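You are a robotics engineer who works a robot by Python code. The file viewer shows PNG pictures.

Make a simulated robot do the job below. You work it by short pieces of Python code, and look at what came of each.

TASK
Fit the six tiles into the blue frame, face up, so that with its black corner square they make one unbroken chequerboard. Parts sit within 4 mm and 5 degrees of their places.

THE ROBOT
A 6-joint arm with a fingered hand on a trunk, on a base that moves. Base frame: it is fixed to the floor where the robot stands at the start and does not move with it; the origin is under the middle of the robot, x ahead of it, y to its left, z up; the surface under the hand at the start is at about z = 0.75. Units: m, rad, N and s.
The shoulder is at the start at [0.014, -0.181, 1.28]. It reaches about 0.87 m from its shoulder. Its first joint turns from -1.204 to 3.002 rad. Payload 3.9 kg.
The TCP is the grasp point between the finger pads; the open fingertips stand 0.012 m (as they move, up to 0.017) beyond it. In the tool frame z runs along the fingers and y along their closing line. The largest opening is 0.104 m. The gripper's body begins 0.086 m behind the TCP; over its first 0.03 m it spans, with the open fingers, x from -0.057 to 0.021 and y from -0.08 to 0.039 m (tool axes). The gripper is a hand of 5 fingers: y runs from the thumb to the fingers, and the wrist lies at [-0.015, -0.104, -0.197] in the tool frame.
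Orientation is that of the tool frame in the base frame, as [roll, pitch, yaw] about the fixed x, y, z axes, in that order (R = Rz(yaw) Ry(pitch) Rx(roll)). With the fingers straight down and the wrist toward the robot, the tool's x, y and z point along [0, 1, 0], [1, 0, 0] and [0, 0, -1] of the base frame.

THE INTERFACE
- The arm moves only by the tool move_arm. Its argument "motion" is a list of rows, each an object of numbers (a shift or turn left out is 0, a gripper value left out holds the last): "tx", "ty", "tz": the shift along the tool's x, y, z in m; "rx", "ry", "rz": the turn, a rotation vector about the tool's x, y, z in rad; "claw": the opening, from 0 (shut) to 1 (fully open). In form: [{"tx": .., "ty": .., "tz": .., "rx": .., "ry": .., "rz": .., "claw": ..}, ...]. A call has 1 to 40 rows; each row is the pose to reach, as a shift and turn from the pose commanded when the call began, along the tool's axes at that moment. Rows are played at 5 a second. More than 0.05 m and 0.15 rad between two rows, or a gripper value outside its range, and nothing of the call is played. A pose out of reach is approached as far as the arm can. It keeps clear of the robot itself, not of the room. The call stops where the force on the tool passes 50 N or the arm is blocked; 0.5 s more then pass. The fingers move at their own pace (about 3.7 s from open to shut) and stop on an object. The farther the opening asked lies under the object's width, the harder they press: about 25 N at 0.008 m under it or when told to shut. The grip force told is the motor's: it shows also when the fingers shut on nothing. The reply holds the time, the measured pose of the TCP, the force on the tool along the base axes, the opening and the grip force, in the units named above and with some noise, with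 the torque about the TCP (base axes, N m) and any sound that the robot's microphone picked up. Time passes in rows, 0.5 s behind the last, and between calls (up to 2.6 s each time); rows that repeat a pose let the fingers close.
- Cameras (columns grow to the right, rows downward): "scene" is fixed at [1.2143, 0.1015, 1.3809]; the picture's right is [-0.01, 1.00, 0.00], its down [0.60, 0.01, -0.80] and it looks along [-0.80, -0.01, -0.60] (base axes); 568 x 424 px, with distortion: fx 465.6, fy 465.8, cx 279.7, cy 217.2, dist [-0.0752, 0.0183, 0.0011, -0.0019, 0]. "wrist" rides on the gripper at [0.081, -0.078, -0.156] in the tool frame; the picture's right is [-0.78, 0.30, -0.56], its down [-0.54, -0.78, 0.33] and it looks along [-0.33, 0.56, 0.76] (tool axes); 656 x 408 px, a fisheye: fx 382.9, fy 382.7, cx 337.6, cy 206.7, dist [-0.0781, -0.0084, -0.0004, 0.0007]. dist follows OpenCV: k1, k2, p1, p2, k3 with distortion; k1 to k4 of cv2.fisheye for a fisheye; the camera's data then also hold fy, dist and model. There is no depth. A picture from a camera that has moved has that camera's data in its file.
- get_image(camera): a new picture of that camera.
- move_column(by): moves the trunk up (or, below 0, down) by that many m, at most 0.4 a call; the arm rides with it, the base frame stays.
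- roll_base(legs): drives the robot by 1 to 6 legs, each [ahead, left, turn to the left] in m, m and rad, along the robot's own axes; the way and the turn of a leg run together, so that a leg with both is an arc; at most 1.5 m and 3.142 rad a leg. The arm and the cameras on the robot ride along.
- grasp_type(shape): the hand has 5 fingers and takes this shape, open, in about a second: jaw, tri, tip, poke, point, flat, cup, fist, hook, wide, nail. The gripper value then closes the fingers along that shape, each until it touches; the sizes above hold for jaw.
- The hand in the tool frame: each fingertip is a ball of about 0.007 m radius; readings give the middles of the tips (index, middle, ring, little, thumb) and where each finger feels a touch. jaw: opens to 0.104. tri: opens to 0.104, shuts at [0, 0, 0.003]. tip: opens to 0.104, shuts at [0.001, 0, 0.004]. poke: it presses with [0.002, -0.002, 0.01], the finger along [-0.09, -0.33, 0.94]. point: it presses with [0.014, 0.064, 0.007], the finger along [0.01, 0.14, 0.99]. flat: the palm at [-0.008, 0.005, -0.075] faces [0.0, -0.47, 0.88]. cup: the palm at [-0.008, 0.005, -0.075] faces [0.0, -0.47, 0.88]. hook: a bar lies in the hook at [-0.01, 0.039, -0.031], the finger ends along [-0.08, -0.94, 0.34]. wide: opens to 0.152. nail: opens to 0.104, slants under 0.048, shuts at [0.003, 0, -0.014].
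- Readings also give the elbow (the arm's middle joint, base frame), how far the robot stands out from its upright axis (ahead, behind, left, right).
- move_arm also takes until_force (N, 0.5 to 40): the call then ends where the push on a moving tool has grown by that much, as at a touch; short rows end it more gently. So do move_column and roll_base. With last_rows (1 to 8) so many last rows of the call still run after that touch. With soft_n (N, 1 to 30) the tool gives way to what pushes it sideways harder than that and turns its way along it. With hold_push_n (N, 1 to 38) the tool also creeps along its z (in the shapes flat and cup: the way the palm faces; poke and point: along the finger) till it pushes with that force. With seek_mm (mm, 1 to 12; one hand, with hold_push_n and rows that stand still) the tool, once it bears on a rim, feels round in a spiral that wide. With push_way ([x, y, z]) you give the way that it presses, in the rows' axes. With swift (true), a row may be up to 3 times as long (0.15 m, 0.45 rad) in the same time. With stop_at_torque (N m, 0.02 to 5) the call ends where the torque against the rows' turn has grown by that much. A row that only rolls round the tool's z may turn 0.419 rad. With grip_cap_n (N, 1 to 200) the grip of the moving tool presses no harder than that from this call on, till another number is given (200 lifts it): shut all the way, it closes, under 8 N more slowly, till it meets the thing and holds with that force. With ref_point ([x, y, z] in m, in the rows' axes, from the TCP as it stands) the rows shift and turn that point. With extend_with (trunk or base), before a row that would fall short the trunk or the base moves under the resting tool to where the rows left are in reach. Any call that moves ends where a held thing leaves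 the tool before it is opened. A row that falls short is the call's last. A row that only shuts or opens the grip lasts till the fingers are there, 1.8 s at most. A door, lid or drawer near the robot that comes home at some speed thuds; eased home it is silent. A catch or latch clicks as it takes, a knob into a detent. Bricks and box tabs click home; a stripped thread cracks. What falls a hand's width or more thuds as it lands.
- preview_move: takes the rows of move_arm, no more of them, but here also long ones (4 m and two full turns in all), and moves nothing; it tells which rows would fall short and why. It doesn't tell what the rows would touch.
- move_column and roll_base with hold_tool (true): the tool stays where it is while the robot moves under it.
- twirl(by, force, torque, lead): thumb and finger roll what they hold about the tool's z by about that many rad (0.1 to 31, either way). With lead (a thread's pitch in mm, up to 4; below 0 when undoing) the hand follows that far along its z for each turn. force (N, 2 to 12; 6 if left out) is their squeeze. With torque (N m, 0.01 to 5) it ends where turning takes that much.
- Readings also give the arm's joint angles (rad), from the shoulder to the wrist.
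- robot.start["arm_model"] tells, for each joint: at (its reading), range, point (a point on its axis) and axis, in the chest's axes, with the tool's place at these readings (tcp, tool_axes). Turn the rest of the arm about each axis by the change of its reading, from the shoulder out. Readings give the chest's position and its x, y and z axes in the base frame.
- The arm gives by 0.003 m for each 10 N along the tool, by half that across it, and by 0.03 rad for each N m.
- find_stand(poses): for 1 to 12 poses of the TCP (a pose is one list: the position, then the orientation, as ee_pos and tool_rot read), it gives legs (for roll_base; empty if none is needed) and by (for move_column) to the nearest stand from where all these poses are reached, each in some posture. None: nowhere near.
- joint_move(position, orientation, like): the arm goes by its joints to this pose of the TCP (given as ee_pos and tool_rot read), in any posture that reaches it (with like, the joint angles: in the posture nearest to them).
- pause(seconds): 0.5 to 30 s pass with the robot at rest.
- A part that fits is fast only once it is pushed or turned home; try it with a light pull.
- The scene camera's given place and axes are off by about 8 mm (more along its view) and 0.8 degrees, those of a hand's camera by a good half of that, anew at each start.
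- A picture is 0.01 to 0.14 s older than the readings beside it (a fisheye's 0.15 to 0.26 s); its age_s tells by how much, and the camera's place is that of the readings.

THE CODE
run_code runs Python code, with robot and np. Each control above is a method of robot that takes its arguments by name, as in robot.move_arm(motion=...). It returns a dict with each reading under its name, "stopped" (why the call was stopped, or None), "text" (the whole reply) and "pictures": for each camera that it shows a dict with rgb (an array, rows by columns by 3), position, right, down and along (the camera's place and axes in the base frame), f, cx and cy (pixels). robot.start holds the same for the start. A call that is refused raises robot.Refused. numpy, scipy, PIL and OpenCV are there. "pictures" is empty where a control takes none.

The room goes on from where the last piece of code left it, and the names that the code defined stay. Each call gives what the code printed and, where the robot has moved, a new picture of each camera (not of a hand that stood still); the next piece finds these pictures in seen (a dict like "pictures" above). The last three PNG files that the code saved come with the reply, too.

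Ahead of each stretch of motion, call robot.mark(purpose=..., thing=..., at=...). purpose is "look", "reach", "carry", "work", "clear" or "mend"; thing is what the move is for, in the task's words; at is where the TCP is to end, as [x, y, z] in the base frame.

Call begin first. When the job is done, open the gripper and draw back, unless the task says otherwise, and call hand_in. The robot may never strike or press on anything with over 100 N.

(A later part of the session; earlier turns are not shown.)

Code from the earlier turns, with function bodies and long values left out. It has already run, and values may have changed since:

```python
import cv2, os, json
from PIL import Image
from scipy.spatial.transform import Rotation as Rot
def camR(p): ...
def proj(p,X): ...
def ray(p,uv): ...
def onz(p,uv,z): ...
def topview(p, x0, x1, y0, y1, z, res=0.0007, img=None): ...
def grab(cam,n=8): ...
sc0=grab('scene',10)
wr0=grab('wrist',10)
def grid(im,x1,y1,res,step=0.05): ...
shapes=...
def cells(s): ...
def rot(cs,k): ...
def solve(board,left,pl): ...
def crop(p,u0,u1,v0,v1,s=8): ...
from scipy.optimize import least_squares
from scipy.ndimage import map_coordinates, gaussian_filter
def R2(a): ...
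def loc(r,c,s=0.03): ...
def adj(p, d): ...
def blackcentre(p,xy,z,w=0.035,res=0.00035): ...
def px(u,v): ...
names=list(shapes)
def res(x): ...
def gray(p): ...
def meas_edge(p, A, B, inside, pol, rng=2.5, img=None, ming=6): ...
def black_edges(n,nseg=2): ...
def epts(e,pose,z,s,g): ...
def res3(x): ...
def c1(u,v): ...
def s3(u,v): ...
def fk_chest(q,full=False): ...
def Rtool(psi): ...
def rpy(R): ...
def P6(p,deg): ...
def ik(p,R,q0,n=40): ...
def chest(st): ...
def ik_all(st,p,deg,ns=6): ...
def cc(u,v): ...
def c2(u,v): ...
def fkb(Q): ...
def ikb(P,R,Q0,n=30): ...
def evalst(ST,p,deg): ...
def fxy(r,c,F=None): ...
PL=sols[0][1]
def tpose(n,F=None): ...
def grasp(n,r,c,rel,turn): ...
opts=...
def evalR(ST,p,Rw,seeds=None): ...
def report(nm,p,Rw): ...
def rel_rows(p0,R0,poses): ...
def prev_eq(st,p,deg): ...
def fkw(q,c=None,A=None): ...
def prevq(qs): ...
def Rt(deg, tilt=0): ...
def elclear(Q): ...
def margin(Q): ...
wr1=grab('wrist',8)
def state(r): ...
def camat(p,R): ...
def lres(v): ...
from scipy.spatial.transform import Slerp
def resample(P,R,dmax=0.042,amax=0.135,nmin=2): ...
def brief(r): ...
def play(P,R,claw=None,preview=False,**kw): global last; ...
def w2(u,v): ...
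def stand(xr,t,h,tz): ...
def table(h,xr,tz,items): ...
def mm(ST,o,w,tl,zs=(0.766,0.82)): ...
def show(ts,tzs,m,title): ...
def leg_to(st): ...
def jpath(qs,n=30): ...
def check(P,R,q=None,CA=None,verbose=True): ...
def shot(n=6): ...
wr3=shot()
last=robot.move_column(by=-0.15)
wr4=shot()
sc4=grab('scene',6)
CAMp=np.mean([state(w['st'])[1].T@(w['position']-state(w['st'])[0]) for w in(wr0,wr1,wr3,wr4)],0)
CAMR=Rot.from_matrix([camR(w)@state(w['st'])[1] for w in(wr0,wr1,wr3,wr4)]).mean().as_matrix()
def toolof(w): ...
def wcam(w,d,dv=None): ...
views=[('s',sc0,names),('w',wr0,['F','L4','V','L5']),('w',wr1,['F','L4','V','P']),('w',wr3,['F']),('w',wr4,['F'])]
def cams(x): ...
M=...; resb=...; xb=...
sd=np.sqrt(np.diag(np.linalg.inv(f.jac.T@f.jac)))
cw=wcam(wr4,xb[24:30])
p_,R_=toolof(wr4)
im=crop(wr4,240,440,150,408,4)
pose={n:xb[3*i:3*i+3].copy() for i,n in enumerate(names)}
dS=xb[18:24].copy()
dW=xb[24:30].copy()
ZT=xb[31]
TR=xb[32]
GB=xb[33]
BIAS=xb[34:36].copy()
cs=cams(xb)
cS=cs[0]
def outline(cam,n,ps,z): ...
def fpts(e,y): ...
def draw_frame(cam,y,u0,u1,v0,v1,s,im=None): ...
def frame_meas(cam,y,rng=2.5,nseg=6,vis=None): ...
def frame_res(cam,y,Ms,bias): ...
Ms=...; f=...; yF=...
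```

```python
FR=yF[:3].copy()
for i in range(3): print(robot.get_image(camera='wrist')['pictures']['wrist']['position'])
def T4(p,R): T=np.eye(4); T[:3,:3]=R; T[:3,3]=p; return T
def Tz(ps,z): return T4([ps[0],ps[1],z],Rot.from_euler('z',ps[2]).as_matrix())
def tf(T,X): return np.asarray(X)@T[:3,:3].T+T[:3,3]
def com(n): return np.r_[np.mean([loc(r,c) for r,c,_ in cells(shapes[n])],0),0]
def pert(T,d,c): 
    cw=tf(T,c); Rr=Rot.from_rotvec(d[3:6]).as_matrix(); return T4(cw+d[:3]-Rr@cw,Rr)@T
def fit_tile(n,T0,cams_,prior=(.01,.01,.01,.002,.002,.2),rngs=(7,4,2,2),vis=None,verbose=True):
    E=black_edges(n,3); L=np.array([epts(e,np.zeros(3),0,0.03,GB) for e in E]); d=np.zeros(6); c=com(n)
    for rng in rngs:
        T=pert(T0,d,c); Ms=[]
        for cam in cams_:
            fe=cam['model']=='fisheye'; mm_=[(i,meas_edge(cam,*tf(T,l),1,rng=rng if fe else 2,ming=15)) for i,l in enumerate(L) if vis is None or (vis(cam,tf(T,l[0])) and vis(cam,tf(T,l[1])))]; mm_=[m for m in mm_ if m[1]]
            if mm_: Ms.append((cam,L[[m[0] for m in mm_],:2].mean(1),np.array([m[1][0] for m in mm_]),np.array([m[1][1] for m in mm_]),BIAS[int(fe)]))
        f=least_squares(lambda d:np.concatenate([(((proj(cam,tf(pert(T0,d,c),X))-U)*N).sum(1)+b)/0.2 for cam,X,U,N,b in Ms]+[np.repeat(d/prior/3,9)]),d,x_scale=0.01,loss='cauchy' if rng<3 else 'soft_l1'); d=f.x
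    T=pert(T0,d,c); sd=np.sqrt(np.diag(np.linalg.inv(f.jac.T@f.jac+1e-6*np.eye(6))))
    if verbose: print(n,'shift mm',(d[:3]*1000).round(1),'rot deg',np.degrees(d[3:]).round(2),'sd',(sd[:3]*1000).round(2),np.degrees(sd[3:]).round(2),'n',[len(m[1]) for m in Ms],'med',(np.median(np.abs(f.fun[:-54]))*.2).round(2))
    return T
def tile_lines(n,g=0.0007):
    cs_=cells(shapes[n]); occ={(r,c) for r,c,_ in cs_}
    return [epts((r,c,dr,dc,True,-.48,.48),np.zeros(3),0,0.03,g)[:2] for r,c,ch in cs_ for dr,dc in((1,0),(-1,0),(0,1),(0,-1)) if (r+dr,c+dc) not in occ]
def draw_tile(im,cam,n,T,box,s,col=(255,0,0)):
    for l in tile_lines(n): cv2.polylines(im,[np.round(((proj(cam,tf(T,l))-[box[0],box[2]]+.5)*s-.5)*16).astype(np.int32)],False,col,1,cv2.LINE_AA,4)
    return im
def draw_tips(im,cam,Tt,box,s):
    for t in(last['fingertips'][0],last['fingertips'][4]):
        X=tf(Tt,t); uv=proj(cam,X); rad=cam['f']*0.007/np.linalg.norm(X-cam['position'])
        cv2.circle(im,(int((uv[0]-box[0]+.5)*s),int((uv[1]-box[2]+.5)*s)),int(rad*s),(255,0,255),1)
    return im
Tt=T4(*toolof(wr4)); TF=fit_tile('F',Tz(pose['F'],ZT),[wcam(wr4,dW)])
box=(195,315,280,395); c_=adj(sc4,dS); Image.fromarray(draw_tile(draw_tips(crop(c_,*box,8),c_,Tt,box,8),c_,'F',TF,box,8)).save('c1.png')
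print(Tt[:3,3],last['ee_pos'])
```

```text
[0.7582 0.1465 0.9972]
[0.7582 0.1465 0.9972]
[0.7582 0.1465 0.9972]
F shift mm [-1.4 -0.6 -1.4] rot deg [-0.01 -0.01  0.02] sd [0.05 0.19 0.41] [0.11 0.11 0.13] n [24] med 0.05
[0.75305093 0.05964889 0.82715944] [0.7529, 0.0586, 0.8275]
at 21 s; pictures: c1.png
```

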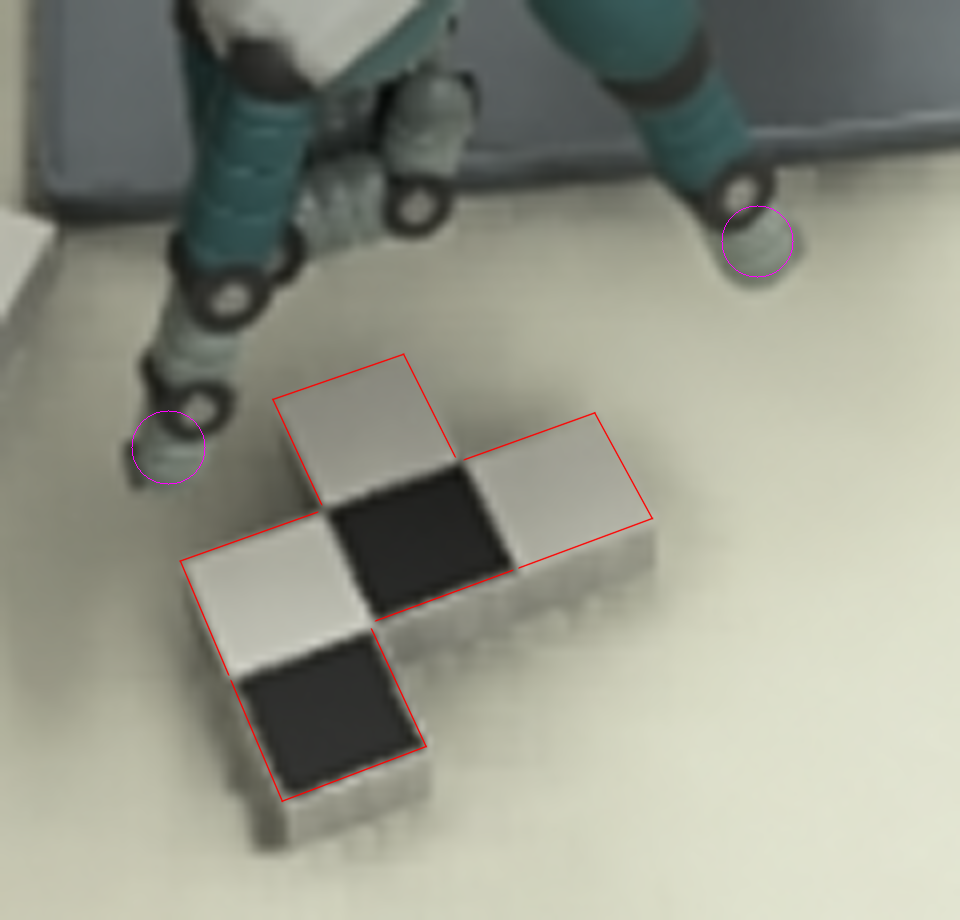

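```python
def cur():
    p,R=state(last)[:2]
    if 'T' in last: return last['T']
    return T4(p,R)
def look(n=6,scene=True):
    global W,SC
    w=grab('wrist',n); p,R=state(last)[:2]; p2,R2_=toolof(w)
    p=(p+p2)/2; R=Rot.from_matrix([R,R2_]).mean().as_matrix(); last['T']=T4(p,R)
    w['position']=p+R@CAMp; w['right'],w['down'],w['along']=CAMR@R.T; w['st']=last
    W=wcam(w,dW)
    if scene: s=grab('scene',n); gray(s); SC=adj(s,dS)
    return W
def play(P,R,claw=None,preview=False,**kw):
    global last
    T=cur(); cl=claw if isinstance(claw,(list,np.ndarray)) else [claw]*len(P)
    rows=rel_rows(T[:3,3],T[:3,:3],list(zip(P,R,cl)))
    if preview: r=robot.preview_move(motion=rows); print(len(rows),'rows:',r['text'].split('\n')[0]); return r
    last=robot.move_arm(motion=rows,**kw); brief(last); return last
def yaw(T): return np.degrees(np.arctan2(T[1,0],T[0,0]))
def grasp_pose(o,Ttile,tilt,depth,tipz=0.002):
    n,r,c,rel,_=o; g=grasp(*o)[0]; R=Rt(yaw(Ttile)-90*PL[n][0]+rel,tilt)
    return T4(tf(Ttile,np.r_[g,-depth])-R@[0,0,tipz],R)
def descend(Tg,dmax=0.02,frac=0.6):
    T=cur(); u=np.linspace(0,1,30); s=np.minimum(u/frac,1); s=s*(2-s)
    P=T[:3,3]+np.c_[s,s,u]*(Tg[:3,3]-T[:3,3]); R=Slerp([0,1],Rot.from_matrix([T[:3,:3],Tg[:3,:3]]))(s).as_matrix()
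    return resample(P,R,dmax=dmax)
look(); TF=fit_tile('F',Tz(pose['F'],ZT),[W])
Tg=grasp_pose(opts[0],TF,14,0.006); print(Tg[:3,3])
robot.mark(purpose='reach',thing='F-shaped tile',at=Tg[:3,3].tolist())
play(*descend(Tg),until_force=5)
look(); TF=fit_tile('F',TF,[W]); print('tips in tile frame',[tf(np.linalg.inv(TF)@cur(),last['fingertips'][i]).round(4) for i in(0,4)])
box=(200,440,120,408); Image.fromarray(draw_tile(draw_tips(crop(W,*box,3),W,cur(),box,3),W,'F',TF,box,3)).save('c1.png')
box=(195,315,280,395); Image.fromarray(draw_tips(crop(SC,*box,7),SC,cur(),box,7)).save('c2.png')
```

```text
F shift mm [-1.4 -1.1 -1.2] rot deg [-0.01 -0.01 -0.02] sd [0.05 0.19 0.41] [0.11 0.11 0.13] n [24] med 0.05
[0.75074885 0.04772524 0.75839745]
t 24.8 pos [0.7524, 0.0465, 0.7591] rot [3.14, -0.243, 0.438] F [-0.4, -0.3, 3.2] gap 0.1038 grip 0.0 q [0.888, 0.124, 0.0, 0.937, -0.525, -1.382, 1.515] base [-0.0078, 0.1908, 0.359] trunk [-0.233, 0.225] tips [-0.0002, 0.0574, 0.002] [-0.0003, -0.0602, 0.0018] stopped None
   touch: [[-0.0006, 0.0587, 0.0082], -, -, -, [-0.0003, -0.0603, 0.0077]]
   joints allow a turn about the tool's z of: [0.524, -2.443]
   stops so far: 1
F shift mm [1.1 1.  1.9] rot deg [-0.02 -0.03 -0.16] sd [0.04 0.13 0.23] [0.11 0.11 0.11] n [24] med 0.07
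tips in tile frame [array([-0.0307, -0.0888, -0.0076]), array([-0.0307,  0.0288, -0.0075])]
at 25 s; pictures: scene, wrist, c1.png, c2.png
```

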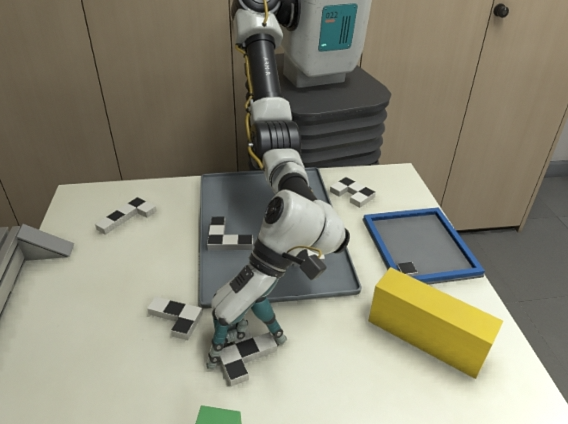

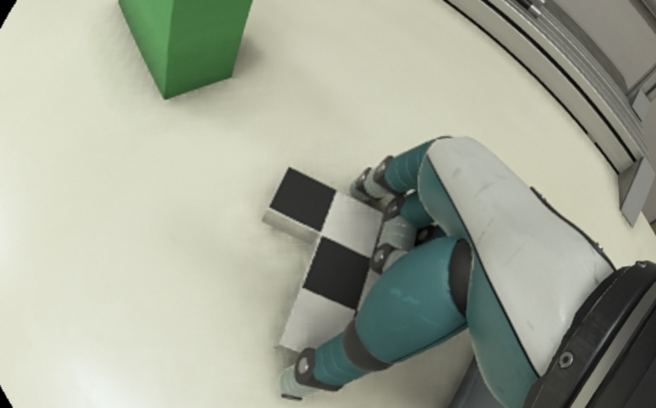

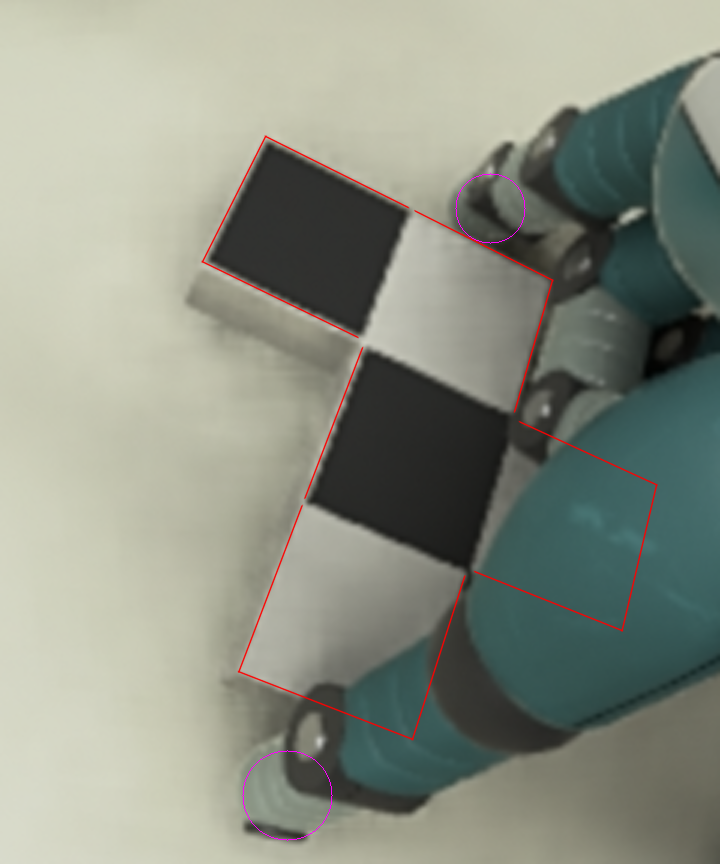

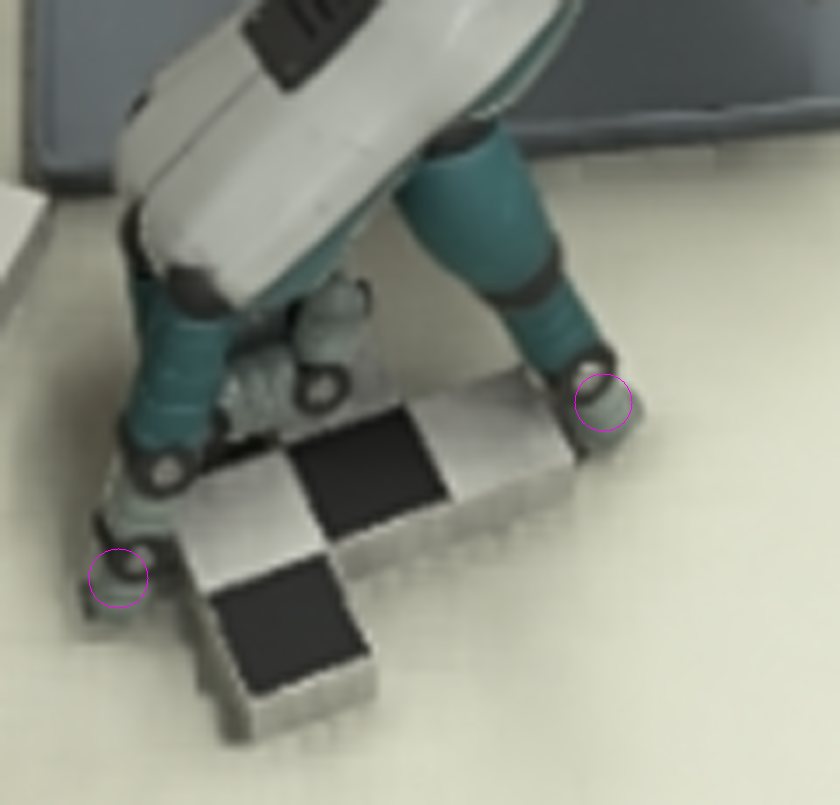

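```python
f=least_squares(lambda x:np.r_[resb(x),(x[31]-0.7660)/0.0001,(x[30]-0.03)/0.00001],xb,x_scale=0.01,max_nfev=15); xb=f.x
pose={n:xb[3*i:3*i+3].copy() for i,n in enumerate(names)}; dS=xb[18:24].copy(); dW=xb[24:30].copy(); ZT=xb[31]; TR=xb[32]; cs=cams(xb); cS=cs[0]
print(dS.round(4),dW.round(4),ZT)
yF[3]+=0.002
for it in range(3):
    Ms=[frame_meas(c_,yF,2.5) for c_ in(cS,cs[2])]
    yF=least_squares(lambda y:np.r_[frame_res(cS,y,Ms[0],-0.1),frame_res(cs[2],y,Ms[1],-0.15)],yF,x_scale=0.01,loss='cauchy').x
FR=yF[:3].copy(); print(yF.round(4))
T=cur(); p=T[:3,3]+[0,0,0.0045]
robot.mark(purpose='reach',thing='F-shaped tile',at=p.tolist())
play([p]*4,[T[:3,:3]]*4,claw=[0.95,0.77,0.77,0.77],grip_cap_n=8)
look(); TF=fit_tile('F',Tz(pose['F'],ZT),[W],prior=(.01,.01,.01,.05,.05,.2)); print('tips in tile frame',[tf(np.linalg.inv(TF)@cur(),last['fingertips'][i]).round(4) for i in(0,4)])
box=(195,315,280,395); Image.fromarray(draw_tips(crop(SC,*box,7),SC,cur(),box,7)).save('c2.png')
```

```text
[-0.0142  0.0007 -0.0041  0.0077 -0.0158  0.0033] [ 0.0013 -0.0033 -0.0025 -0.0012 -0.007   0.005 ] 0.7659957333737842
[0.4887 0.3825 0.1856 0.7557 0.0099 0.0009 0.0113]
t 26.1 pos [0.7515, 0.0477, 0.7609] rot [3.14, -0.243, 0.438] F [-0.2, 0.6, 0.8] gap 0.0933 grip 7.7 q [0.888, 0.124, 0.0, 0.948, -0.524, -1.393, 1.51] base [-0.0078, 0.1908, 0.359] trunk [-0.233, 0.225] tips [0.0004, 0.0515, 0.0055] [0.0007, -0.0521, 0.0039] stopped None
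   mean force: [-0.39, 0.05, 1.72]
   touch: [[0.0015, 0.0454, -0.0024], -, -, -, [0.0003, -0.0466, -0.0038]]
   joints allow a turn about the tool's z of: [0.524, -2.443]
   stops so far: 1
F shift mm [-0.  -1.8  1.1] rot deg [-0.17 -0.2   0.08] sd [0.05 0.19 0.33] [0.44 0.34 0.16] n [24] med 0.08
tips in tile frame [array([-0.0294, -0.0821, -0.0115]), array([-0.029 ,  0.0215, -0.0096])]
at 26 s; pictures: scene, wrist, c2.png
```

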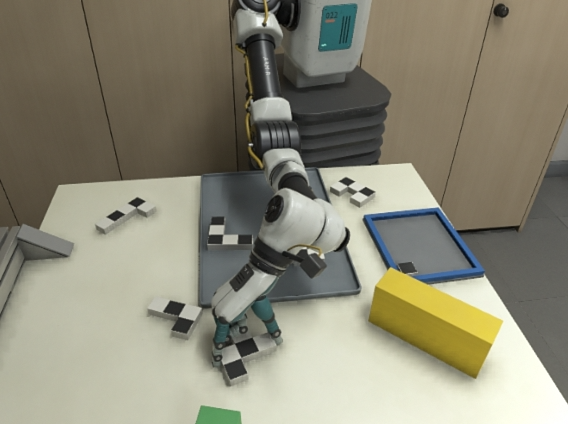

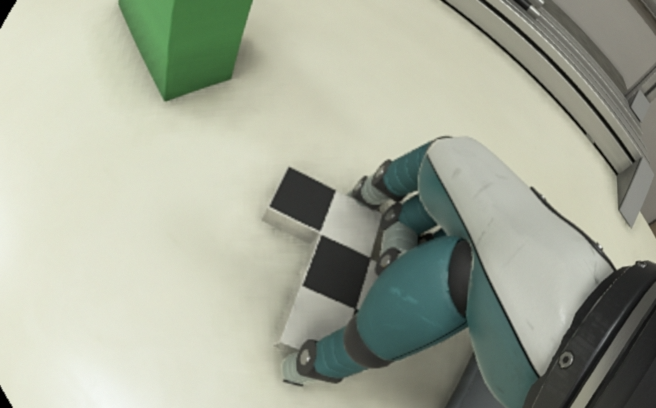

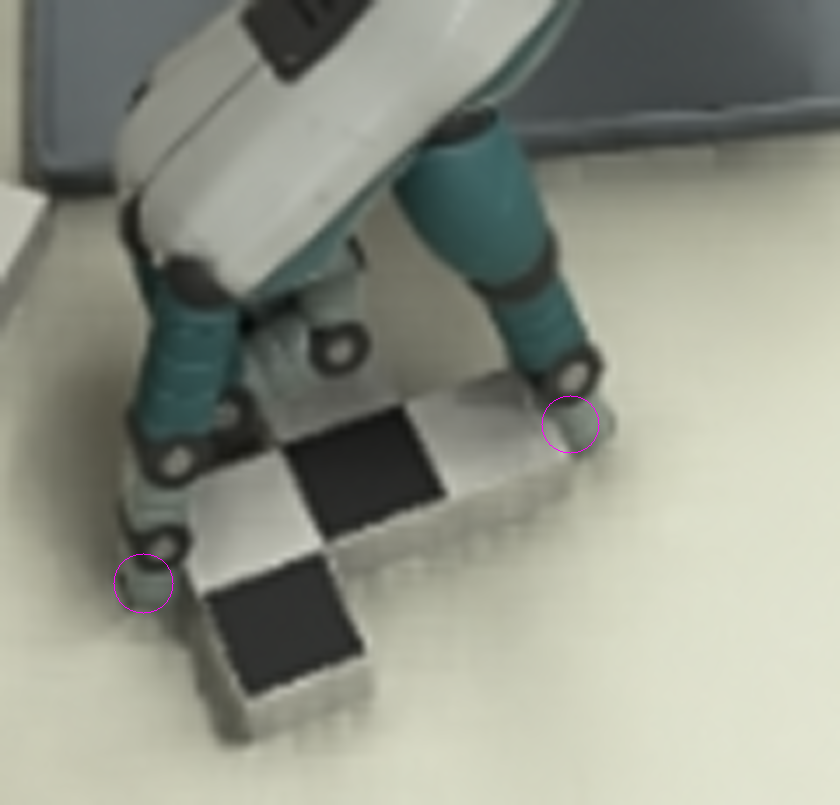

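```python
T=cur(); p0=T[:3,3]; p=p0+[0,0,0.0055]
robot.mark(purpose='mend',thing='F-shaped tile',at=p.tolist())
play([p0,p0,p,p,p,p],[T[:3,:3]]*6,claw=[0.94,0.94,0.94,0.94,0.77,0.77],grip_cap_n=8)
def tipsin(Tn): print('tips in tile frame',[tf(np.linalg.inv(Tn)@cur(),last['fingertips'][i]).round(4) for i in(0,4)],'tcp',tf(np.linalg.inv(Tn),cur()[:3,3]).round(4))
look(); TF=fit_tile('F',Tz(pose['F'],ZT),[W],prior=(.01,.01,.01,.05,.05,.2)); tipsin(TF)
```

```text
t 28.5 pos [0.7505, 0.0469, 0.765] rot [3.138, -0.243, 0.438] F [-0.3, 0.1, 1.1] gap 0.092 grip 7.9 q [0.887, 0.126, 0.0, 0.969, -0.522, -1.408, 1.499] base [-0.0078, 0.1908, 0.359] trunk [-0.233, 0.225] tips [0.0002, 0.0495, 0.0051] [0.0, -0.0513, 0.0029] stopped None
   mean force: [-0.14, -0.03, 0.24]
   touch: [[0.0001, 0.044, 0.0012], -, -, -, [0.001, -0.0451, 0.0017]]
   joints allow a turn about the tool's z of: [0.524, -2.443]
   stops so far: 1
F shift mm [-0.5 -2.2  0.2] rot deg [-1.1   0.16  0.71] sd [0.05 0.21 0.36] [0.53 0.34 0.16] n [24] med 0.06
tips in tile frame [array([-0.0307, -0.0798, -0.006 ]), array([-0.0298,  0.021 , -0.0026])] tcp [-0.0314 -0.0303 -0.0005]
at 28 s; pictures: scene, wrist
```

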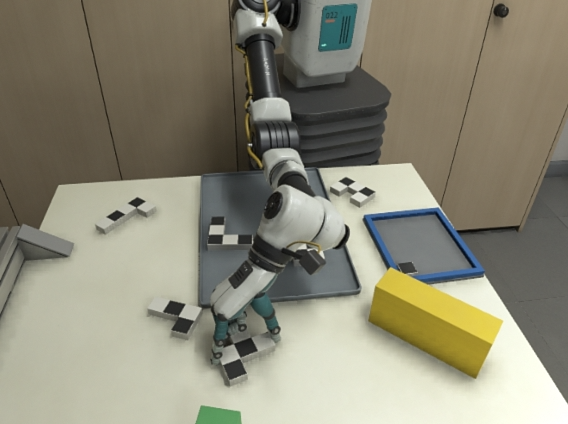

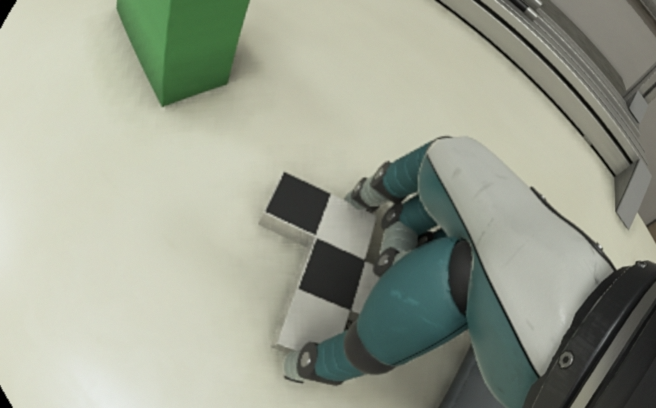

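```python
foot=onz(cS,[s3(1105,963),s3(1428,1135)],0.75)
for z in(0.835,0.84,0.845): print(foot.round(3).tolist(),onz(cS,[s3(*uv) for uv in((1127,857),(1476,1033),(1508,963),(1172,802))],z).round(3).tolist())
BOX=onz(cS,[s3(*uv) for uv in((1127,857),(1476,1033),(1508,963),(1172,802))],0.838)[:,:2].astype(np.float32)
def boxdist(P): return np.array([-cv2.pointPolygonTest(BOX*1000,(float(p[0]*1000),float(p[1]*1000)),True)/1000 for p in P])
def psi_tilt(R):
    ps=np.degrees(np.arctan2(R[1,1],R[0,1])); return ps,np.degrees(Rot.from_matrix(Rt(ps).T@R).as_rotvec()[1])
def arc(Tg,zc,via=None,dpsi=None,up=0.025,down=0.0,T0=None,pw=1.0):
    T=cur() if T0 is None else T0; a=T[:3,3]+[0,0,up]; b=Tg[:3,3]+[0,0,down]
    u=np.linspace(0,1,60)[:,None]; s=u*u*(3-2*u)
    c=(a+b)/2 if via is None else np.r_[2*np.array(via)-(a+b)[:2]/2,0]
    P=(1-s)**2*a+2*s*(1-s)*c+s*s*b
    zk=(8*zc-a[2]-b[2])/6; P[:,2]=((1-u)**3*a[2]+3*u*(1-u)*zk+u**3*b[2])[:,0]
    p0,t0=psi_tilt(T[:3,:3]); p1,t1=psi_tilt(Tg[:3,:3]); d=(p1-p0+180)%360-180
    if dpsi is not None: d+=360*round((dpsi-d)/360)
    sr=s[:,0]**pw; E=Slerp([0,1],Rot.from_matrix([Rt(p0).T@T[:3,:3],Rt(p1).T@Tg[:3,:3]]))(np.clip(sr,0,1)).as_matrix()
    R=np.array([Rt(p0+d*v)@e for v,e in zip(sr,E)])
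    return resample(np.r_[[T[:3,3]],P,[Tg[:3,3]]],np.r_[[T[:3,:3]],R,[Tg[:3,:3]]])
def place_pose(n,G,above,y=None,off=(0,0)):
    y=yF if y is None else y; tp=tpose(n,y); tp[:2]+=R2(y[2])@off
    return Tz(tp,y[3]+0.016+above)@np.linalg.inv(G)
G=np.linalg.inv(cur())@Tz([TF[0,3],TF[1,3],np.radians(yaw(TF))],ZT)
Tg=place_pose('F',G,0.028); print(Tg[:3,3],psi_tilt(Tg[:3,:3]))
P_,R_=arc(Tg,0.825,via=(0.58,0.17),dpsi=166); check(P_,R_); print(boxdist(P_).round(3).min(),P_[::3].round(3)); r=play(P_,R_,preview=True)
```

```text
[[0.683, 0.252, 0.75], [0.795, 0.405, 0.75]] [[0.681, 0.253, 0.835], [0.794, 0.405, 0.835], [0.752, 0.436, 0.835], [0.638, 0.285, 0.835]]
[[0.683, 0.252, 0.75], [0.795, 0.405, 0.75]] [[0.686, 0.252, 0.84], [0.798, 0.402, 0.84], [0.756, 0.433, 0.84], [0.643, 0.283, 0.84]]
[[0.683, 0.252, 0.75], [0.795, 0.405, 0.75]] [[0.69, 0.25, 0.845], [0.802, 0.399, 0.845], [0.76, 0.43, 0.845], [0.649, 0.281, 0.845]]
[0.53975559 0.3619011  0.7993381 ] (np.float64(99.71527514331207), np.float64(13.86309354063675))
margins [53, 51, 48, 47, 45, 44, 43, 42, 40, 39, 37, 35, 33, 30, 26, 23, 19, 15, 11, 7, 5, 4, 5, 6] max dq 0.19 elbow z min 0.827 end q [ 0.95 -0.17  0.    1.2   0.62 -1.94 -0.93]
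0.101 [[0.75  0.047 0.78 ]
 [0.7   0.069 0.813]
 [0.648 0.101 0.82 ]
 [0.606 0.138 0.824]
 [0.574 0.18  0.825]
 [0.552 0.228 0.824]
 [0.54  0.281 0.821]
 [0.538 0.34  0.812]]
24 rows: every row is in reach
at 28 s; pictures: scene, wrist
```

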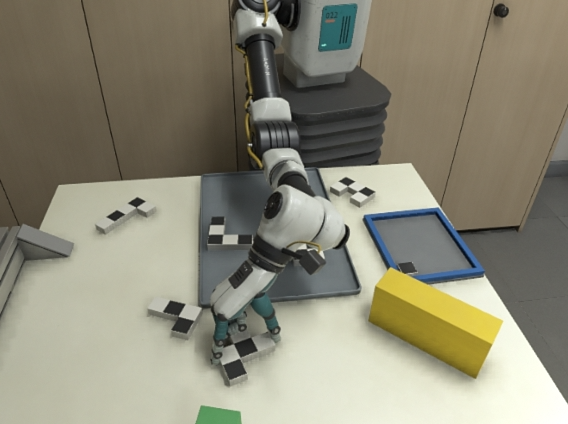

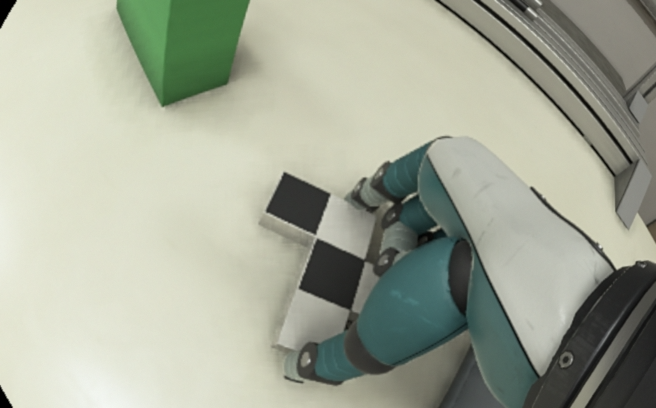

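```python
x_,y_,h_=last['robot x, y, heading']
for z in(0.775,0.80): print(evalR([(x_+0.012,y_+0.004,np.degrees(h_),-0.10)],np.r_[Tg[:2,3],z],Tg[:3,:3]))
robot.mark(purpose='carry',thing='F-shaped tile',at=Tg[:3,3].tolist())
last=robot.move_column(by=0.05); brief(last); print(last['chest position'],last['chest axes'])
look(); TF=fit_tile('F',cur()@G,[W],prior=(.01,.01,.01,.1,.1,.2)); tipsin(TF)
box=(195,315,260,395); Image.fromarray(draw_tile(draw_tips(crop(SC,*box,7),SC,cur(),box,7),SC,'F',TF,box,7)).save('c2.png')
```

```text
(array([0.25647287]), array([[ 0.9174211 , -0.14495713,  0.        ,  0.76516501,  0.59946663,
        -1.65653237, -1.12876907]]), array([[0.32248765, 0.17107799, 1.00078624]]))
(array([0.25214472]), array([[ 0.90664669, -0.14928528,  0.        ,  0.86696318,  0.60176857,
        -1.73071181, -1.07537186]]), array([[0.32000894, 0.17166117, 0.99796226]]))
t 29.7 pos [0.7511, 0.0463, 0.8142] rot [3.136, -0.247, 0.439] F [0.6, -0.2, -0.7] gap 0.092 grip 7.9 q [0.887, 0.117, 0.0, 0.86, -0.539, -1.354, 1.532] base [-0.0078, 0.1907, 0.359] trunk [-0.283, 0.175] tips [0.0002, 0.0495, 0.0051] [0.0, -0.0513, 0.0029] stopped None
   touch: [[-0.0006, 0.0443, 0.0013], -, -, -, [0.0, -0.0458, 0.0006]]
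   stops so far: 1
[-0.0093, 0.1871, 1.1786] [[0.9348, 0.3453, -0.0836], [-0.3463, 0.9381, 0.0026], [0.0793, 0.0265, 0.9965]]
F shift mm [-0.2  0.6 -0.2] rot deg [-0.28  0.81 -0.03] sd [0.05 0.21 0.38] [0.53 0.38 0.16] n [24] med 0.07
tips in tile frame [array([-0.0307, -0.0805, -0.0048]), array([-0.0299,  0.0203, -0.0032])] tcp [-0.0314 -0.0309 -0.0002]
at 30 s; pictures: scene, wrist, c2.png
```

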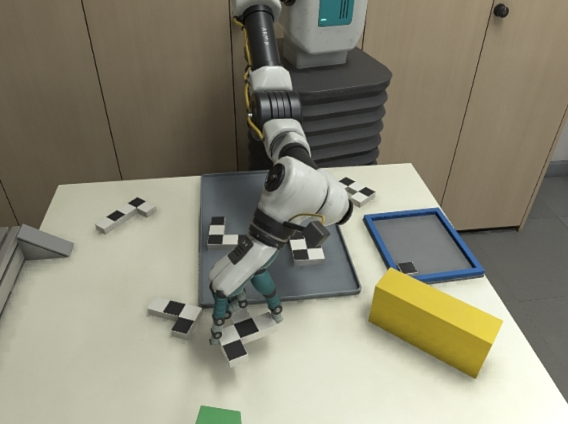

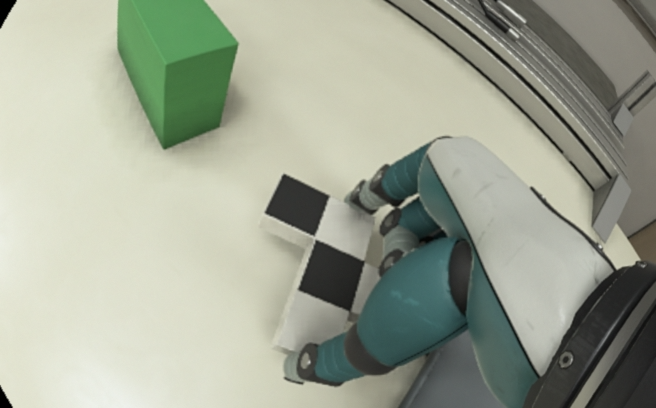

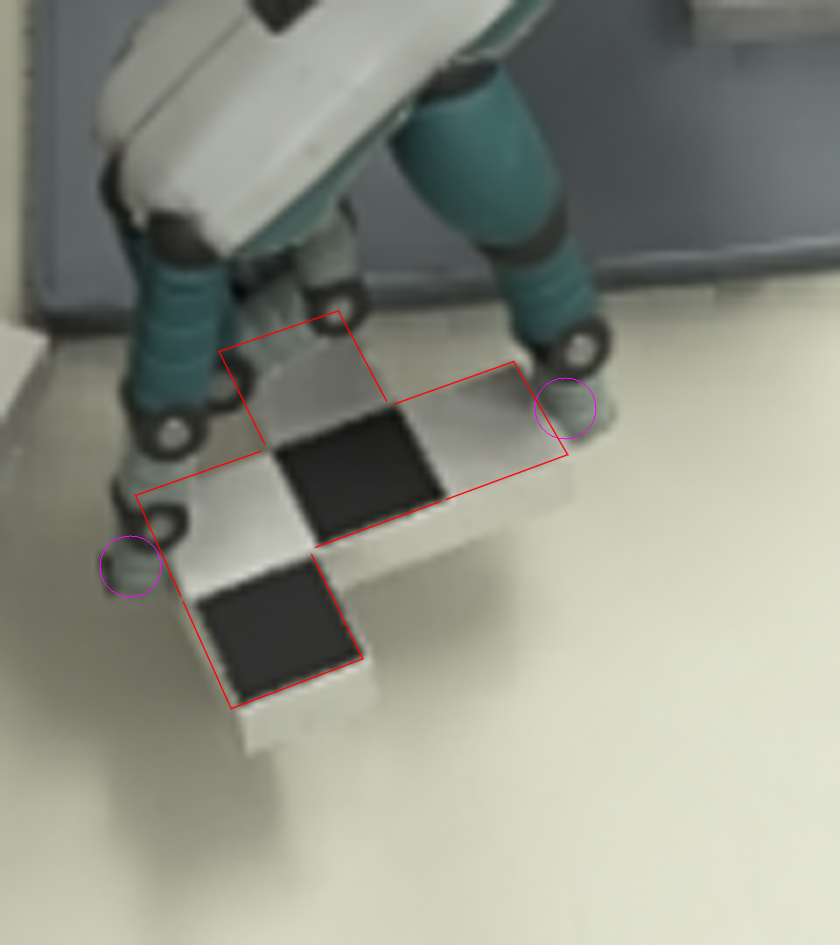

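```python
def level(T,n):
    c=com(n); R=Rot.from_euler('z',yaw(T),degrees=True).as_matrix(); return T4(tf(T,c)-R@c,R)
G=np.linalg.inv(cur())@level(TF,'F')
Tg=place_pose('F',G,0.025)
P_,R_=arc(Tg,0.815,via=(0.58,0.17),dpsi=166,up=0); m,_=check(P_,R_); print(boxdist(P_).round(3).min()); r=play(P_,R_,preview=True)
if m.min()>0.03 and 'every row' in r['text']:
    robot.mark(purpose='carry',thing='F-shaped tile',at=Tg[:3,3].tolist())
    play(P_,R_)
    look(); TF=fit_tile('F',cur()@G,[W],prior=(.01,.01,.01,.1,.1,.2)); tipsin(TF)
    box=(0,656,0,408); Image.fromarray(draw_tile(draw_frame(W,yF,*box,2),W,'F',TF,box,2)).save('c1.png')
    box=(350,495,185,295); Image.fromarray(draw_tile(draw_frame(SC,yF,*box,7),SC,'F',TF,box,7)).save('c2.png')
```

```text
margins [52, 52, 52, 52, 52, 53, 53, 51, 49, 48, 48, 47, 47, 46, 43, 39, 35, 30, 27, 23, 21, 20, 22, 24] max dq 0.17 elbow z min 0.87 end q [ 0.94 -0.16  0.    0.94  0.6  -1.76 -1.06]
0.101
24 rows: every row is in reach
t 35.0 pos [0.5396, 0.3621, 0.7987] rot [3.14, -0.25, -2.965] F [0.5, 0.1, -0.3] gap 0.0929 grip 8.0 q [0.929, -0.161, 0.0, 0.969, 0.597, -1.789, -1.044] base [-0.0078, 0.1908, 0.359] trunk [-0.283, 0.175] tips [0.0004, 0.0498, 0.0052] [0.0, -0.0516, 0.0038] stopped None
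   touch: [[0.0014, 0.0457, 0.0012], -, -, -, [0.0005, -0.0456, 0.0018]]
   joints allow a turn about the tool's z of: [0.698, -0.175]
   stops so far: 1
F shift mm [-0.5  0.7 -0. ] rot deg [0.3  0.09 0.49] sd [0.06 0.2  0.37] [0.4  0.36 0.17] n [24] med 0.04
tips in tile frame [array([-0.0313, -0.0799, -0.0051]), array([-0.0295,  0.0214, -0.0037])] tcp [-0.0317 -0.0301 -0.0001]
at 35 s; pictures: scene, wrist, c1.png, c2.png
```

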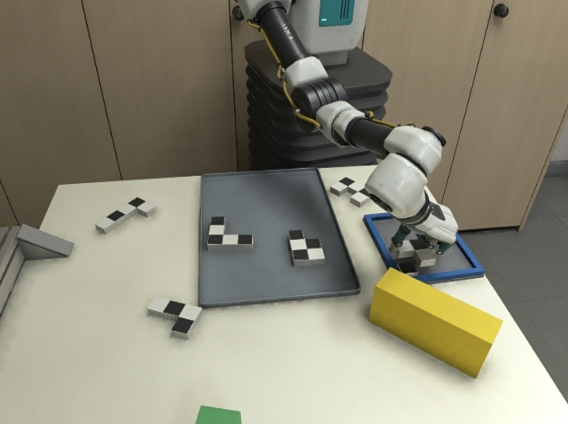

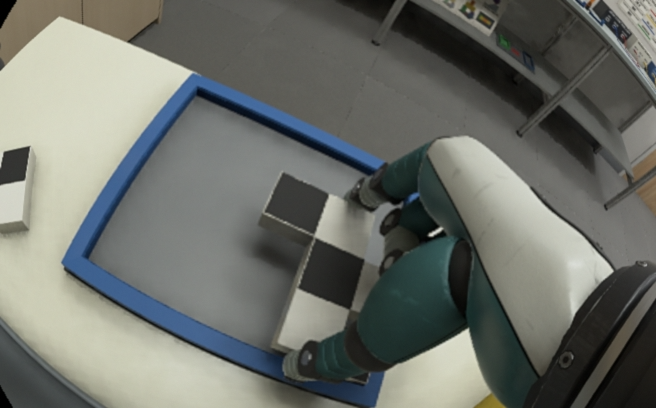

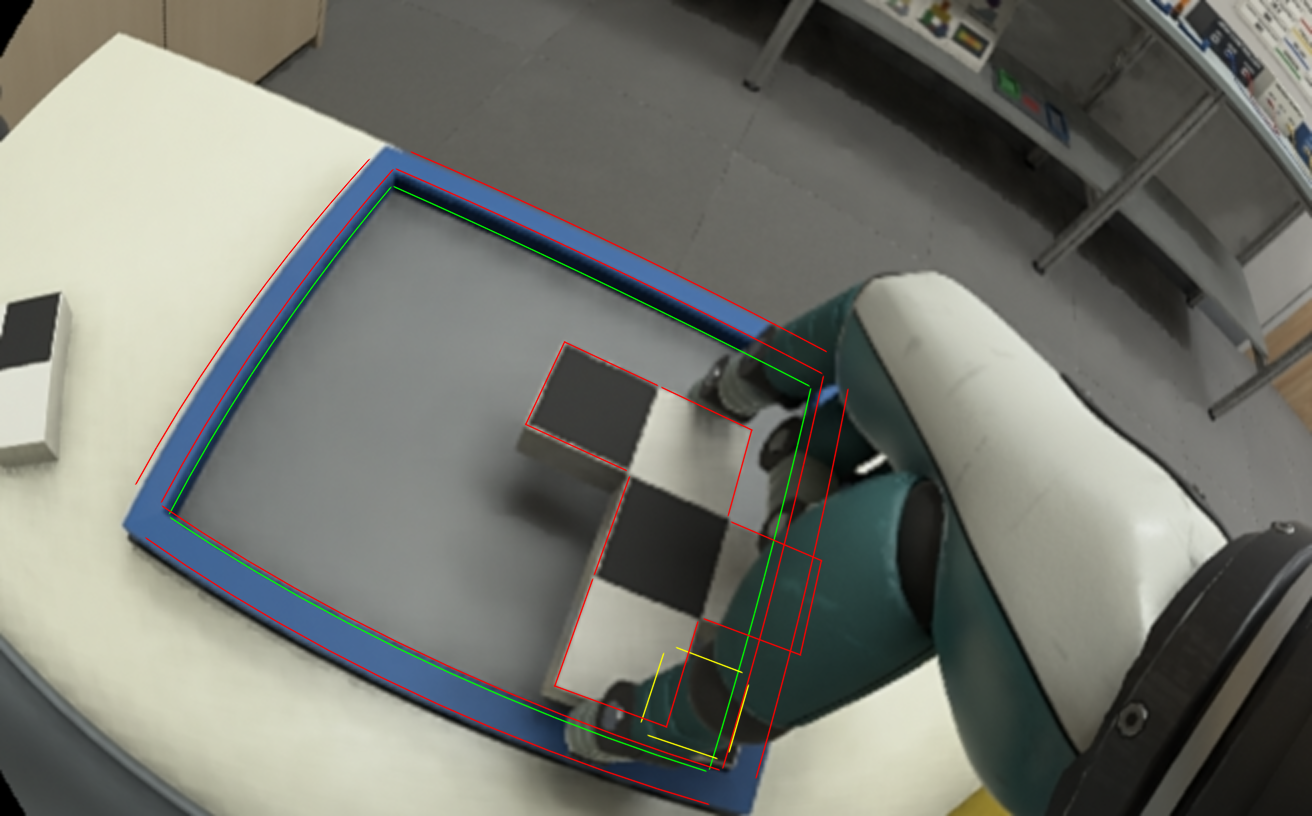

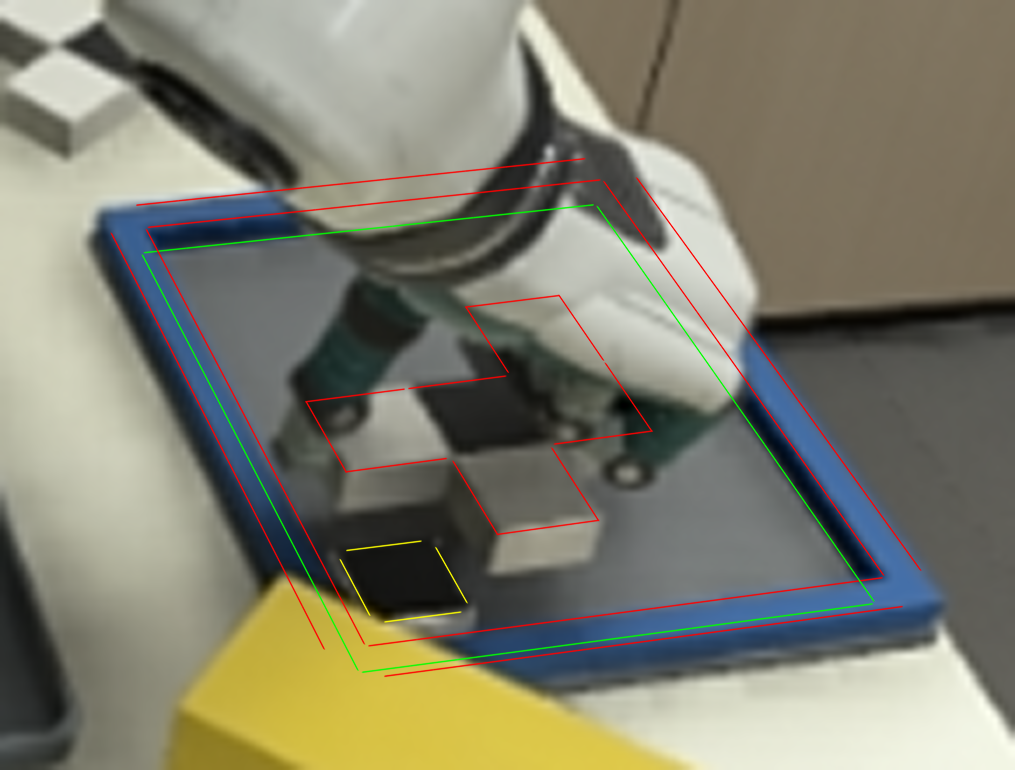

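```python
HAND=np.array([(338,195),(350,172),(385,152),(425,132),(470,130),(656,240),(656,408),(478,408),(465,335),(420,358),(385,376),(330,388),(285,392),(276,355),(305,334),(345,318),(362,285),(368,250),(376,215),(350,216)],np.float32)
def mkvis(polys):
    def vis(cam,X):
        if cam['model']!='fisheye': return True
        u=tuple(map(float,proj(cam,X))); return all(cv2.pointPolygonTest(np.float32(p),u,True)<-3 for p in polys)
    return vis
def tile_polys(cam,n,T):
    out=[]
    for r,c,_ in cells(shapes[n]):
        X=np.array([np.r_[loc(r+a,c+b),z] for a in(-.48,.48) for b in(-.48,.48) for z in(0,-.016)]); out.append(cv2.convexHull(np.float32(proj(cam,tf(T,X))))[:,0])
    return out
vis=mkvis([HAND]+tile_polys(W,'F',TF))
z=np.r_[yF,np.zeros(3)]
for rng in(5,3,2,2):
    Wc=adj(W,np.r_[0,0,0,z[7:]]); Mw=frame_meas(Wc,z[:7],rng,12,vis)
    f=least_squares(lambda z:np.r_[frame_res(adj(W,np.r_[0,0,0,z[7:]]),z[:7],Mw,-0.2),z[7:]/0.003,(z[5]-0.0009)/0.0002],z,x_scale=0.01,loss='soft_l1'); z=f.x
print(z.round(4),np.sqrt(np.diag(np.linalg.inv(f.jac.T@f.jac))).round(4),len(Mw),np.median(np.abs(f.fun))*.25); print(yF.round(4))
for side in range(4):
    for kind in('in','out','foot'): print(side,kind,[round(float(v)*.25,1) for v,m in zip(f.fun,Mw) if m[0]=='f' and m[1][:2]==(side,kind)])
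W_F=W
box=(40,440,50,408); Image.fromarray(draw_tile(draw_frame(Wc,z[:7],*box,3),W,'F',TF,box,3)).save('c1.png')
```

```text
[ 0.489   0.3818  0.1916  0.7525  0.0119  0.0009  0.011  -0.0047  0.0027
  0.    ] [0.0008 0.0009 0.0034 0.001  0.0002 0.0002 0.0001 0.0041 0.0027 0.003 ] 62 0.20262626374135834
[0.4887 0.3825 0.1856 0.7557 0.0099 0.0009 0.0113]
0 in []
0 out []
0 foot []
1 in [0.4, 0.4, 0.3, 0.2, 0.1, 0.1, 0.2, 0.2, 0.2]
1 out []
1 foot [-0.3, -0.2, -0.0, -0.1, -0.3, -0.4, -0.3, -0.2, -0.2]
2 in [-0.3, -0.2, -0.2, -0.3, -0.3, -0.3, -0.3, -0.3, -0.2, -0.3, -0.2, -0.2]
2 out [0.0, 0.0, -0.0, 0.0, -0.0, -0.0, -0.0, -0.0, 0.0, 0.0, -0.0, -0.0]
2 foot [0.2, 0.2, 0.2, 0.3, 0.2, 0.3, 0.3, 0.3, 0.3, 0.3, 0.4, 0.3]
3 in [0.0, -0.0, -0.0, -0.0, -0.0, 0.0, 0.0, 0.0]
3 out []
3 foot []
at 35 s; pictures: c1.png
```

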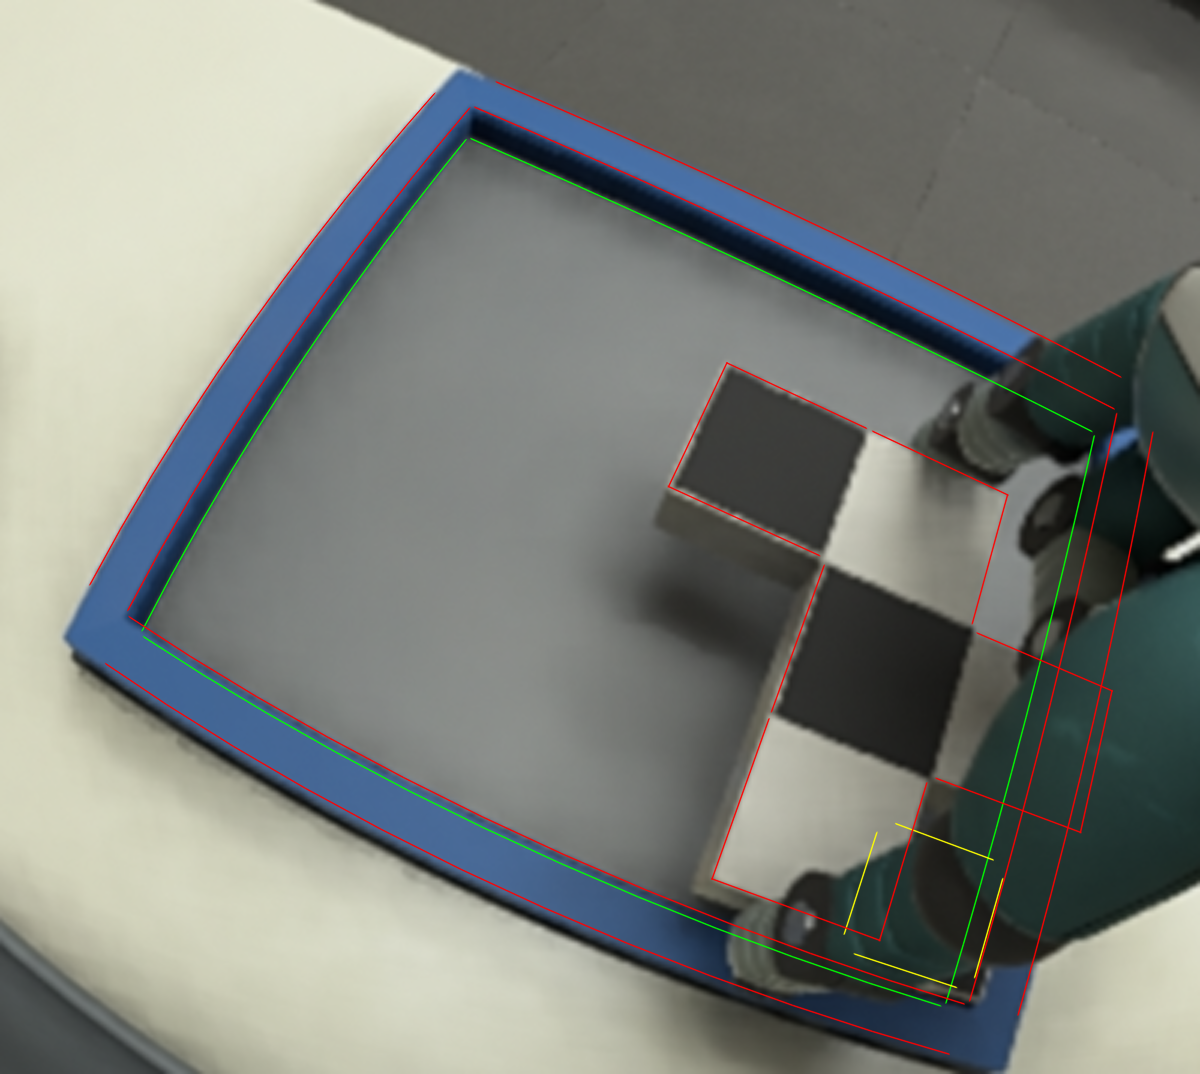

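```python
def fview(cam,y,z,res=0.00022,ext=(0.112,0.097)):
    xs=np.arange(ext[0],-ext[0],-res); ys=np.arange(ext[1],-ext[1],-res); X,Y=np.meshgrid(xs,ys,indexing='ij')
    P=np.stack([X,Y],-1)@R2(y[2]).T+y[:2]; uv=proj(cam,np.dstack([P,np.full_like(X,z)])).astype(np.float32)
    im=np.clip(cv2.remap(cam['rgb'].astype(np.float32),uv[...,0],uv[...,1],cv2.INTER_CUBIC),0,255).astype(np.uint8)
    return im,(lambda x,y_:(int(round((ext[1]-y_)/res)),int(round((ext[0]-x)/res))))
y=z[:7]; im,tp=fview(Wc,y,y[3]+y[4])
for k in(0.001,0.013): cv2.rectangle(im,tp(0.09+k,0.075+k),tp(-0.09-k,-0.075-k),(255,0,0),1)
Image.fromarray(im).save('c1.png')
o=np.arange(-1,15.1,0.5)
for side,t0,t1 in((0,-1.1,-0.98),(1,0,0.8),(2,-0.7,0),(2,0.2,0.9),(3,-0.8,0)):
    d=np.array([(1,0),(0,1),(-1,0),(0,-1)][side]); half=np.array([0.09,0.075]); tt=np.array([-d[1],d[0]])
    P=d*(abs(half@d)+o[:,None,None]/1000)+tt*abs(half@tt)*np.linspace(t0,t1,40)[None,:,None]
    uv=proj(Wc,np.dstack([P@R2(y[2]).T+y[:2],np.full(P.shape[:2],y[3]+y[4])]))
    pr=map_coordinates(Wc['rgb']@[.299,.587,.114],[uv[...,1],uv[...,0]],order=1).mean(1); print(side,' '.join('%g:%d'%(a,b) for a,b in zip(o,pr) if a<3.6 or a>10))
```

```text
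0 -1:49 -0.5:51 0:51 0.5:51 1:52 1.5:55 2:58 2.5:61 3:63 3.5:64 10.5:66 11:65 11.5:67 12:78 12.5:105 13:138 13.5:161 14:170 14.5:171 15:171
1 -1:45 -0.5:53 0:63 0.5:75 1:87 1.5:97 2:104 2.5:107 3:108 3.5:108 10.5:106 11:104 11.5:102 12:100 12.5:98 13:96 13.5:96 14:96 14.5:96 15:96
2 -1:64 -0.5:71 0:77 0.5:83 1:91 1.5:98 2:103 2.5:105 3:105 3.5:105 10.5:104 11:116 11.5:138 12:166 12.5:190 13:201 13.5:205 14:205 14.5:205 15:205
2 -1:57 -0.5:64 0:69 0.5:76 1:86 1.5:95 2:100 2.5:101 3:100 3.5:100 10.5:98 11:107 11.5:131 12:163 12.5:187 13:198 13.5:200 14:199 14.5:199 15:200
3 -1:122 -0.5:122 0:122 0.5:117 1:103 1.5:90 2:90 2.5:96 3:99 3.5:99 10.5:99 11:99 11.5:99 12:98 12.5:92 13:79 13.5:60 14:39 14.5:29 15:52
at 35 s; pictures: c1.png
```

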